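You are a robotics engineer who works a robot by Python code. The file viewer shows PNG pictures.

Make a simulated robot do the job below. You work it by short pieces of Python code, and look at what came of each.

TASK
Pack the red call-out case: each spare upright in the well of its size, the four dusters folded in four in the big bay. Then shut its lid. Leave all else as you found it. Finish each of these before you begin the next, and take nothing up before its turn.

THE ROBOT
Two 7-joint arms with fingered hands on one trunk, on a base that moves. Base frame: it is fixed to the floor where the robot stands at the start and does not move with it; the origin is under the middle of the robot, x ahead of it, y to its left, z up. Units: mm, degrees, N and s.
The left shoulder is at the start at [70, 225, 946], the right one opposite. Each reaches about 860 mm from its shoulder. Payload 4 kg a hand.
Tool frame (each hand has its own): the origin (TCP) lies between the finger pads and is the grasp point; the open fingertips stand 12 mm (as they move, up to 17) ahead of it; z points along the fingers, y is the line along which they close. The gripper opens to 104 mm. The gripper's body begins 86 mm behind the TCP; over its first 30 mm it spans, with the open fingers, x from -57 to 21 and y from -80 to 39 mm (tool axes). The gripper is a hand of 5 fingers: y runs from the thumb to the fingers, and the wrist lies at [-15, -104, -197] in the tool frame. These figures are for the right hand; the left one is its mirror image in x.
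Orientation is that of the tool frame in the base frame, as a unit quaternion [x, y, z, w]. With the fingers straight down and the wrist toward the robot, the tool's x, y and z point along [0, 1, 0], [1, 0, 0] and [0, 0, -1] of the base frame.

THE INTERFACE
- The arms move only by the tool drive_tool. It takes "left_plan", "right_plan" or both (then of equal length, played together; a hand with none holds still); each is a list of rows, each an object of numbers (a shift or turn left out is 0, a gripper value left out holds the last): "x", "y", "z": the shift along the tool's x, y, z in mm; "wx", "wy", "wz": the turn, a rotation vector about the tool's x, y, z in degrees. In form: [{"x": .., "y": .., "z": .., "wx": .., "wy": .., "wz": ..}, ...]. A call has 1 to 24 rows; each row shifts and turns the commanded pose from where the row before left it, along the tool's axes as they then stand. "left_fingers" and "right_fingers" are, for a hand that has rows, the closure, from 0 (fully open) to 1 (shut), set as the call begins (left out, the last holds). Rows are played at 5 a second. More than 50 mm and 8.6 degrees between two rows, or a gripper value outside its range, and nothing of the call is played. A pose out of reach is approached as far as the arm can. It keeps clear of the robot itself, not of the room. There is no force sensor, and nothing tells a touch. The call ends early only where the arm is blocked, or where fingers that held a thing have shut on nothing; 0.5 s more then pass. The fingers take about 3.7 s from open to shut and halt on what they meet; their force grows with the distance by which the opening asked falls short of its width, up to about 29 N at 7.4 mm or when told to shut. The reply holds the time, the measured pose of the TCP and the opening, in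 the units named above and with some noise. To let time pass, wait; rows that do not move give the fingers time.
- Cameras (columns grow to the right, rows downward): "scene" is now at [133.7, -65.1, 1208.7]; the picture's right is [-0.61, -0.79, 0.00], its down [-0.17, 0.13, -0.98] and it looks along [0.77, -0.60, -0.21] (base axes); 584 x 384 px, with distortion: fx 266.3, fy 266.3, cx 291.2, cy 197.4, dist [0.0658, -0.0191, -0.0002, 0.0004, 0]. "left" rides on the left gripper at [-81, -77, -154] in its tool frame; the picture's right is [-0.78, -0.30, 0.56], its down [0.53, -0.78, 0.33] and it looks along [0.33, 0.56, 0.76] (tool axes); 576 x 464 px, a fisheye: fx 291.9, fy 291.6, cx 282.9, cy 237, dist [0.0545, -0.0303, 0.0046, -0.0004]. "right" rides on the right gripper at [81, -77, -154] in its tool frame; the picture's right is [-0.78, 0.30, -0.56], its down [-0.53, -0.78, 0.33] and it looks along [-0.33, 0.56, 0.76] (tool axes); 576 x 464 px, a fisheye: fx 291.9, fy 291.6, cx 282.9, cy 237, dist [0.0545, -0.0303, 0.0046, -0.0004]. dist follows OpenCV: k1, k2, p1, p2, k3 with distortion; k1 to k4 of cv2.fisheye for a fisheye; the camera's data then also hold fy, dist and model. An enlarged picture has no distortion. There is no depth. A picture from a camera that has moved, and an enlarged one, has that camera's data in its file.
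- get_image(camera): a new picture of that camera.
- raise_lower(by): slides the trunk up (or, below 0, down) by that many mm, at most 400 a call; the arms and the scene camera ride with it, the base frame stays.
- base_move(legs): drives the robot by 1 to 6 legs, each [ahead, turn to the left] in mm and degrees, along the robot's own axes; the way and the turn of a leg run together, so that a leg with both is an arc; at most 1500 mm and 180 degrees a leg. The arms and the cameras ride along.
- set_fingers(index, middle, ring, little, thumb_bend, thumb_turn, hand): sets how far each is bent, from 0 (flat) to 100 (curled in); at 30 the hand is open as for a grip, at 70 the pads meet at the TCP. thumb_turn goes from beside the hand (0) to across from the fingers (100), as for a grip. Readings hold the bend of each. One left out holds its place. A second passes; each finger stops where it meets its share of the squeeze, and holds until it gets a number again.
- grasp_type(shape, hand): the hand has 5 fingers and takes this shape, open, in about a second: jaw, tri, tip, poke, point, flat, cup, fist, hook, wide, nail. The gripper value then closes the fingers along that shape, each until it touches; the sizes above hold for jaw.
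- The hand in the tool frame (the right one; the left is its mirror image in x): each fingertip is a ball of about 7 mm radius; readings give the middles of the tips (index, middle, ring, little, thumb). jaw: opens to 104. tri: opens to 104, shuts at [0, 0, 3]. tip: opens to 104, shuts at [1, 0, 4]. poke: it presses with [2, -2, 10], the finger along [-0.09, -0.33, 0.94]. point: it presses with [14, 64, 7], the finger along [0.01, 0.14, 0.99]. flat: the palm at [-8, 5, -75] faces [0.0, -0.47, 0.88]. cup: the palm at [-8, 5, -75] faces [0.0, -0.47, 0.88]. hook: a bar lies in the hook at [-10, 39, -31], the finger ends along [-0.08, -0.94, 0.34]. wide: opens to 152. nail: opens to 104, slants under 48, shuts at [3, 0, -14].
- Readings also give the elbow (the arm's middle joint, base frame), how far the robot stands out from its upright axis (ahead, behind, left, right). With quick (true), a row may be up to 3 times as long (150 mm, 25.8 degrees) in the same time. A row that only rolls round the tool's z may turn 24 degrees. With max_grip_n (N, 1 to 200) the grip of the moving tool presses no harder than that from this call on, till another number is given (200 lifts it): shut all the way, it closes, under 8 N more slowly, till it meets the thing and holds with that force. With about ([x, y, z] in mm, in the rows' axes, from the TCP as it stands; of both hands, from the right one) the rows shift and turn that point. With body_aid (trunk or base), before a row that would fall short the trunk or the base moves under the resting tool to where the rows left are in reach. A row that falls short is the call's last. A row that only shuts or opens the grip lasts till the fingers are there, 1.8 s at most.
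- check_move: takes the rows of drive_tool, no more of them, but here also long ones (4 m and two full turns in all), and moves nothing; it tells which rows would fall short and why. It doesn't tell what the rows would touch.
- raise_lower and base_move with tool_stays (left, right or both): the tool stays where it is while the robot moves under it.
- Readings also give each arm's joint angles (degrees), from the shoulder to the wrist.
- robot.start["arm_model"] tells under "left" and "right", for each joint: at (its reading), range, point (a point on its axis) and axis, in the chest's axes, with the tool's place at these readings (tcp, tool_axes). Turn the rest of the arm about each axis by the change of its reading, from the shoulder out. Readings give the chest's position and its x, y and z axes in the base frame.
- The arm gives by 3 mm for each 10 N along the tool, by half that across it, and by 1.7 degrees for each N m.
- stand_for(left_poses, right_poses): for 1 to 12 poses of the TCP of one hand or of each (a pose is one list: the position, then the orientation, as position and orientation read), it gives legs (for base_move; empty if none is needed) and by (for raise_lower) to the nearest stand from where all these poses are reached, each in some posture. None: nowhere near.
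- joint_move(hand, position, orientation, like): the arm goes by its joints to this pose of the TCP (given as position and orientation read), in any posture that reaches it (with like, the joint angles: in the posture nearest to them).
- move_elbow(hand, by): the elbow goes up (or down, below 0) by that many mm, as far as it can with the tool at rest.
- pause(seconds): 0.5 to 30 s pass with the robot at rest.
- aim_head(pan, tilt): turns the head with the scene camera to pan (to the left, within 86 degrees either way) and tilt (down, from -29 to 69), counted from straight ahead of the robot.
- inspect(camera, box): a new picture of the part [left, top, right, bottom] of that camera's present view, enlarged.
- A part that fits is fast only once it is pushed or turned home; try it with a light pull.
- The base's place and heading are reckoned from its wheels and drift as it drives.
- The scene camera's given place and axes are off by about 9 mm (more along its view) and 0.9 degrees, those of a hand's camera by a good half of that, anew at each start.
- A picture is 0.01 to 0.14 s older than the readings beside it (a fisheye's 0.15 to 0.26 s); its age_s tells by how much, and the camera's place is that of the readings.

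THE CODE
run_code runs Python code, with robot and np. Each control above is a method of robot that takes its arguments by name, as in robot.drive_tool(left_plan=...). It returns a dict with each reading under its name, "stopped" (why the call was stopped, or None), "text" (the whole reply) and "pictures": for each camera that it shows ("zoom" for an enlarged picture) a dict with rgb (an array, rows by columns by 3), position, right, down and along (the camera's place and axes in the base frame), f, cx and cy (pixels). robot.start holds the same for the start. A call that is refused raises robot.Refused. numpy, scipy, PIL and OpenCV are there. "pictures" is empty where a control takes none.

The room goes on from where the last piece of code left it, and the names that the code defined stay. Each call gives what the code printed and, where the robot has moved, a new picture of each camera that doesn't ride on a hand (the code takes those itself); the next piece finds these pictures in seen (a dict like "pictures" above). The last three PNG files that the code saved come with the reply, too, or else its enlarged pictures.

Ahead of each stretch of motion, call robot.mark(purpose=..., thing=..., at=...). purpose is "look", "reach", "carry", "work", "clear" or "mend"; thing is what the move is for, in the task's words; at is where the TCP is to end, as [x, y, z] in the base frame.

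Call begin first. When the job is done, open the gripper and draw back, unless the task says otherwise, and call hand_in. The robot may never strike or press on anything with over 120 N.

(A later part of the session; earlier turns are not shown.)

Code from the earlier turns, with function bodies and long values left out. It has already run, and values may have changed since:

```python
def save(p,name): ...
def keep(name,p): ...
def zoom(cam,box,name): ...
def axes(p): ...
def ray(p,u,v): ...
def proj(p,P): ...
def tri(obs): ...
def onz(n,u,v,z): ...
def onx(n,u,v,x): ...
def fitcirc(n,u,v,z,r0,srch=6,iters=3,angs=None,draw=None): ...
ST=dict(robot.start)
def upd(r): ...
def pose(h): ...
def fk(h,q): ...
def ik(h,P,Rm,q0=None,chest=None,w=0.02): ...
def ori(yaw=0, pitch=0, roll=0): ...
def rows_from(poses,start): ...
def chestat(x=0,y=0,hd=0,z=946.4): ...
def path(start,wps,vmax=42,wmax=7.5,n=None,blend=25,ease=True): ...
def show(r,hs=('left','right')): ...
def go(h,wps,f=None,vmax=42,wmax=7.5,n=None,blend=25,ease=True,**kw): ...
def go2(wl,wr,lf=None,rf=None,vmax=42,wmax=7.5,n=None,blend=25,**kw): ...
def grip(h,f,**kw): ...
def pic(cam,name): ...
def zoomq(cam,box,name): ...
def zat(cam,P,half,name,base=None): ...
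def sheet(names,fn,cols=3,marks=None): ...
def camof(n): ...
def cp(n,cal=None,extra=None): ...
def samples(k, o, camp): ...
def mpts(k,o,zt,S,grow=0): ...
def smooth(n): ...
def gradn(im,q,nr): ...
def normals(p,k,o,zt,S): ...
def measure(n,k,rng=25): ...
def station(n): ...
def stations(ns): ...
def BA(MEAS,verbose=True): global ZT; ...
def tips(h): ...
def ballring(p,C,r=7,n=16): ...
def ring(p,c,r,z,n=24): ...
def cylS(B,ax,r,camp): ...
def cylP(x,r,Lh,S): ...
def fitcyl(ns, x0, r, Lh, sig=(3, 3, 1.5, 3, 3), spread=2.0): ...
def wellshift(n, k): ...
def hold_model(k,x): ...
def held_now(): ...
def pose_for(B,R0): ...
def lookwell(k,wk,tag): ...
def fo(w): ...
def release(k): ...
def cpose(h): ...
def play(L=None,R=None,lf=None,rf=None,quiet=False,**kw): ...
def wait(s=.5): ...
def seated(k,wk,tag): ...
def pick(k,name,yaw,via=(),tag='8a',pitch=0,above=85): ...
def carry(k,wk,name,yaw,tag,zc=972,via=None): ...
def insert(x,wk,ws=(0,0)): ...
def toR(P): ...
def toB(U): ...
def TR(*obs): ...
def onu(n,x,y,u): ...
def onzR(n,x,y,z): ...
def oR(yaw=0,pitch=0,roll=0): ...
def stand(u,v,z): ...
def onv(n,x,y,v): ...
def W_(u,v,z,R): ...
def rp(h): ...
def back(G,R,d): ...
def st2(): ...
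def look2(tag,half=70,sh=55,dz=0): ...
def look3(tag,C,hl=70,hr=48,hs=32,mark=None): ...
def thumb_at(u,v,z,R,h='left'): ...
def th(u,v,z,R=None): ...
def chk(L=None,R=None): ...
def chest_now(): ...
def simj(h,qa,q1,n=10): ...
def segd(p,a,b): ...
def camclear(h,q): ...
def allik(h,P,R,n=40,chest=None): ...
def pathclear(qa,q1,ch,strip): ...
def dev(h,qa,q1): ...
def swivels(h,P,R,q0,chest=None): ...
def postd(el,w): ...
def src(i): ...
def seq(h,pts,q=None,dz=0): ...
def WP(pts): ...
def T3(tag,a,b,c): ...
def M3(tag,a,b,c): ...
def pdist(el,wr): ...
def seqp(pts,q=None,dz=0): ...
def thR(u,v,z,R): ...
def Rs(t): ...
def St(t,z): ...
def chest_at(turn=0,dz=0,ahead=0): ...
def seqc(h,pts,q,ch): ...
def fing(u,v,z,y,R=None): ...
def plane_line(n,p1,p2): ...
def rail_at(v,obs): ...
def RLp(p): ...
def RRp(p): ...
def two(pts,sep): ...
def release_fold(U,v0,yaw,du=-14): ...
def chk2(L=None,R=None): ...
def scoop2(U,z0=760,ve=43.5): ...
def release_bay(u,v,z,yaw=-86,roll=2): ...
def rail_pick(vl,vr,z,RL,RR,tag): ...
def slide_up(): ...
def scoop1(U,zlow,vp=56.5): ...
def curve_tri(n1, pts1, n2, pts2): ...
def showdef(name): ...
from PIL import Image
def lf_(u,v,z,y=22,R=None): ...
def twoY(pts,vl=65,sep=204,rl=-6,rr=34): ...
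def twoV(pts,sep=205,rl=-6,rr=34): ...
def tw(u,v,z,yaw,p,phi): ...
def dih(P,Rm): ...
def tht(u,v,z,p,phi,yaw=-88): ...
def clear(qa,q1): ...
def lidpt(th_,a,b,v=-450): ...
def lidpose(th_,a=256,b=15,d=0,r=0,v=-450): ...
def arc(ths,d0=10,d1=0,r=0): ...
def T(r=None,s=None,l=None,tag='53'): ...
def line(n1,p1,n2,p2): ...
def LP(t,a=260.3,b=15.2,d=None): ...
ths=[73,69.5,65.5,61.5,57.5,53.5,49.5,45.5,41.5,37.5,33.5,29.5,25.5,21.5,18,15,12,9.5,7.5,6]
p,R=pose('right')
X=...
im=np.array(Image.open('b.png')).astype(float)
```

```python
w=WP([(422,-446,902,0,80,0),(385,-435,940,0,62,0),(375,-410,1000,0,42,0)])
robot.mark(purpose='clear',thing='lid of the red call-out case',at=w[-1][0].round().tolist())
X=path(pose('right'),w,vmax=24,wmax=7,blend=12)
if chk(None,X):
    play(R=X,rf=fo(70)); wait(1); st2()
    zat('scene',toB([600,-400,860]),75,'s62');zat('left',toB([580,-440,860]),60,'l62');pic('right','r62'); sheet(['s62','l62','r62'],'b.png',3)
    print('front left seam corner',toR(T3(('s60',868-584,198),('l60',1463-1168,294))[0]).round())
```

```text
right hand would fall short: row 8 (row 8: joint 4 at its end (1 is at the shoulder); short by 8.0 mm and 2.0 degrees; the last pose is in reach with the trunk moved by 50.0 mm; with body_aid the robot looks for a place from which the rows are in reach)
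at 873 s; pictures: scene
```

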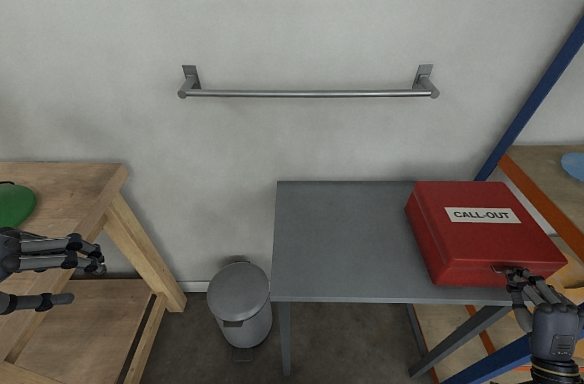

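```python
w=WP([(420,-446,899,0,80,0),(375,-438,905,0,62,0),(345,-425,905,0,45,0)])
robot.mark(purpose='clear',thing='lid of the red call-out case',at=w[-1][0].round().tolist())
X=path(pose('right'),w,vmax=24,wmax=7,blend=12)
seqp([(420,-446,899,0,80,0),(375,-438,905,0,62,0),(345,-425,905,0,45,0)])
if chk(None,X):
    play(R=X,rf=fo(70)); wait(1); st2()
    zat('scene',toB([600,-400,860]),75,'s62');zat('left',toB([580,-440,860]),60,'l62');pic('right','r62'); sheet(['s62','l62','r62'],'b.png',3)
    print('front left seam corner',toR(T3(('s60',868-584,198),('l60',1463-1168,294))[0]).round())
```

```text
[ 420. -446.  899.] q [ -5.  83. -81. 103.  92. 115. -22.] e 0.0 el [ 202. -548. 1129.] wr [ 208. -461.  830.] post 190
[ 375. -438.  905.] q [-10.  95. -86. 119.  95. 109. -23.] e 0.0 el [ 208. -551. 1195.] wr [ 152. -453.  905.] post 183
[ 345. -425.  905.] q [-14. 105. -89. 131.  99. 100. -23.] e 0.0 el [ 220. -542. 1250.] wr [ 132. -440.  971.] post 174
every row is in reach
right [402.8, -372.9, 901.9] w 72.0 q [-12.0, 105.1, -90.1, 131.3, 99.4, 98.1, -23.4] el [292.0, -508.0, 1251.0]
left [ 339.6  274.2 1058.5] w 46.0 [[-8.8, 30.4, 3.5], [9.0, 30.8, 4.5], [0.3, -32.1, 2.7]]
right [ 347.  -425.2  901.9] w 72.0 [[9.1, 42.2, 4.6], [-9.0, 42.1, 3.8], [-0.7, -42.7, 2.9]]
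front left seam corner [ 465. -336.  880.]
at 876 s; pictures: scene, r62.png, b.png
```

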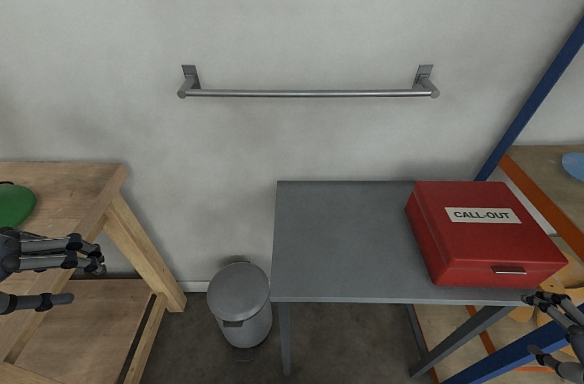

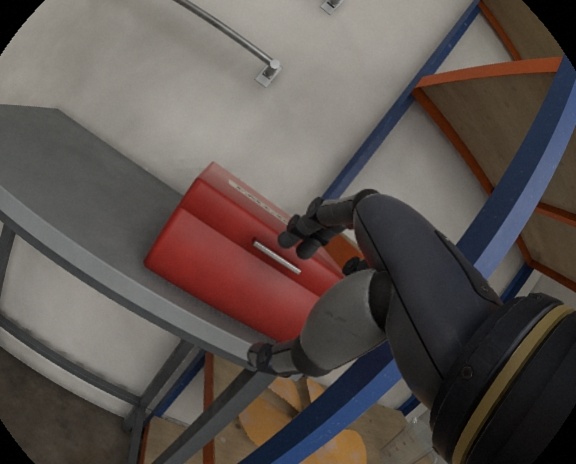

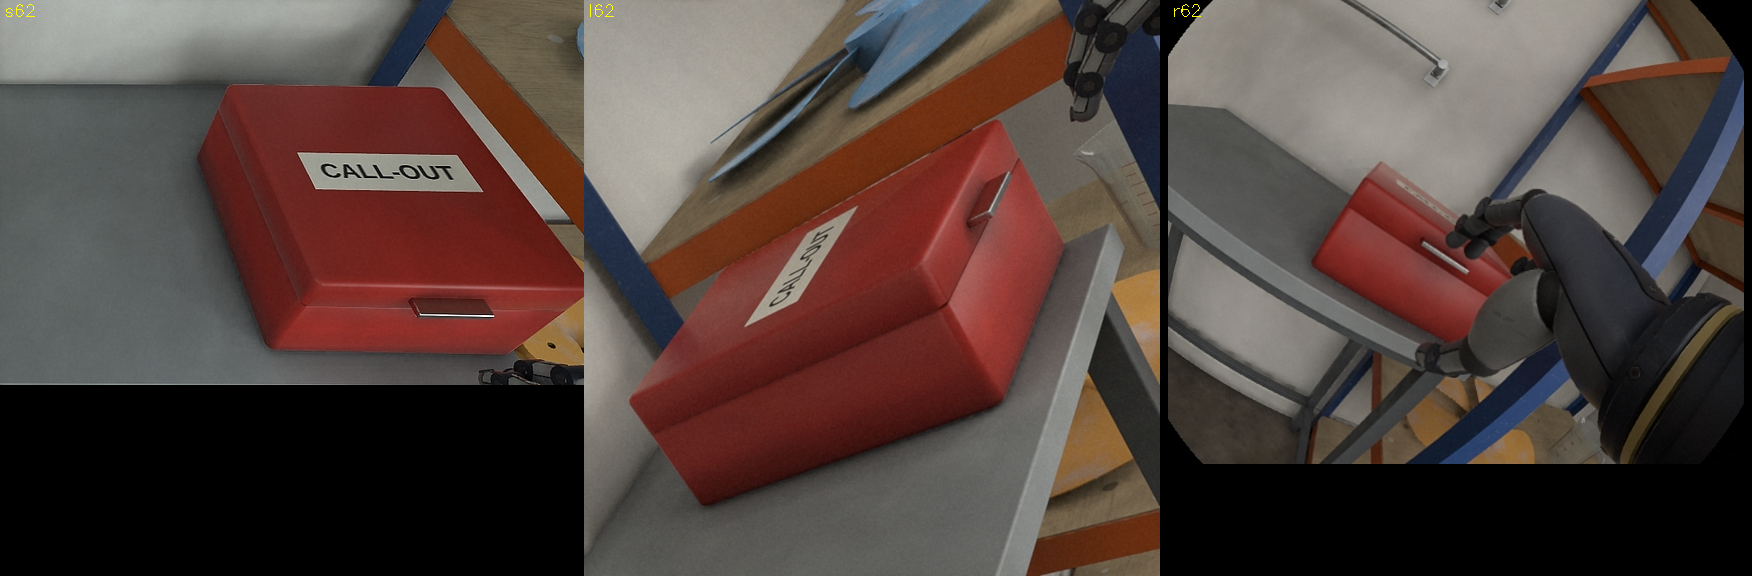

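Request:
hand_in()

```text
Handed in.
```

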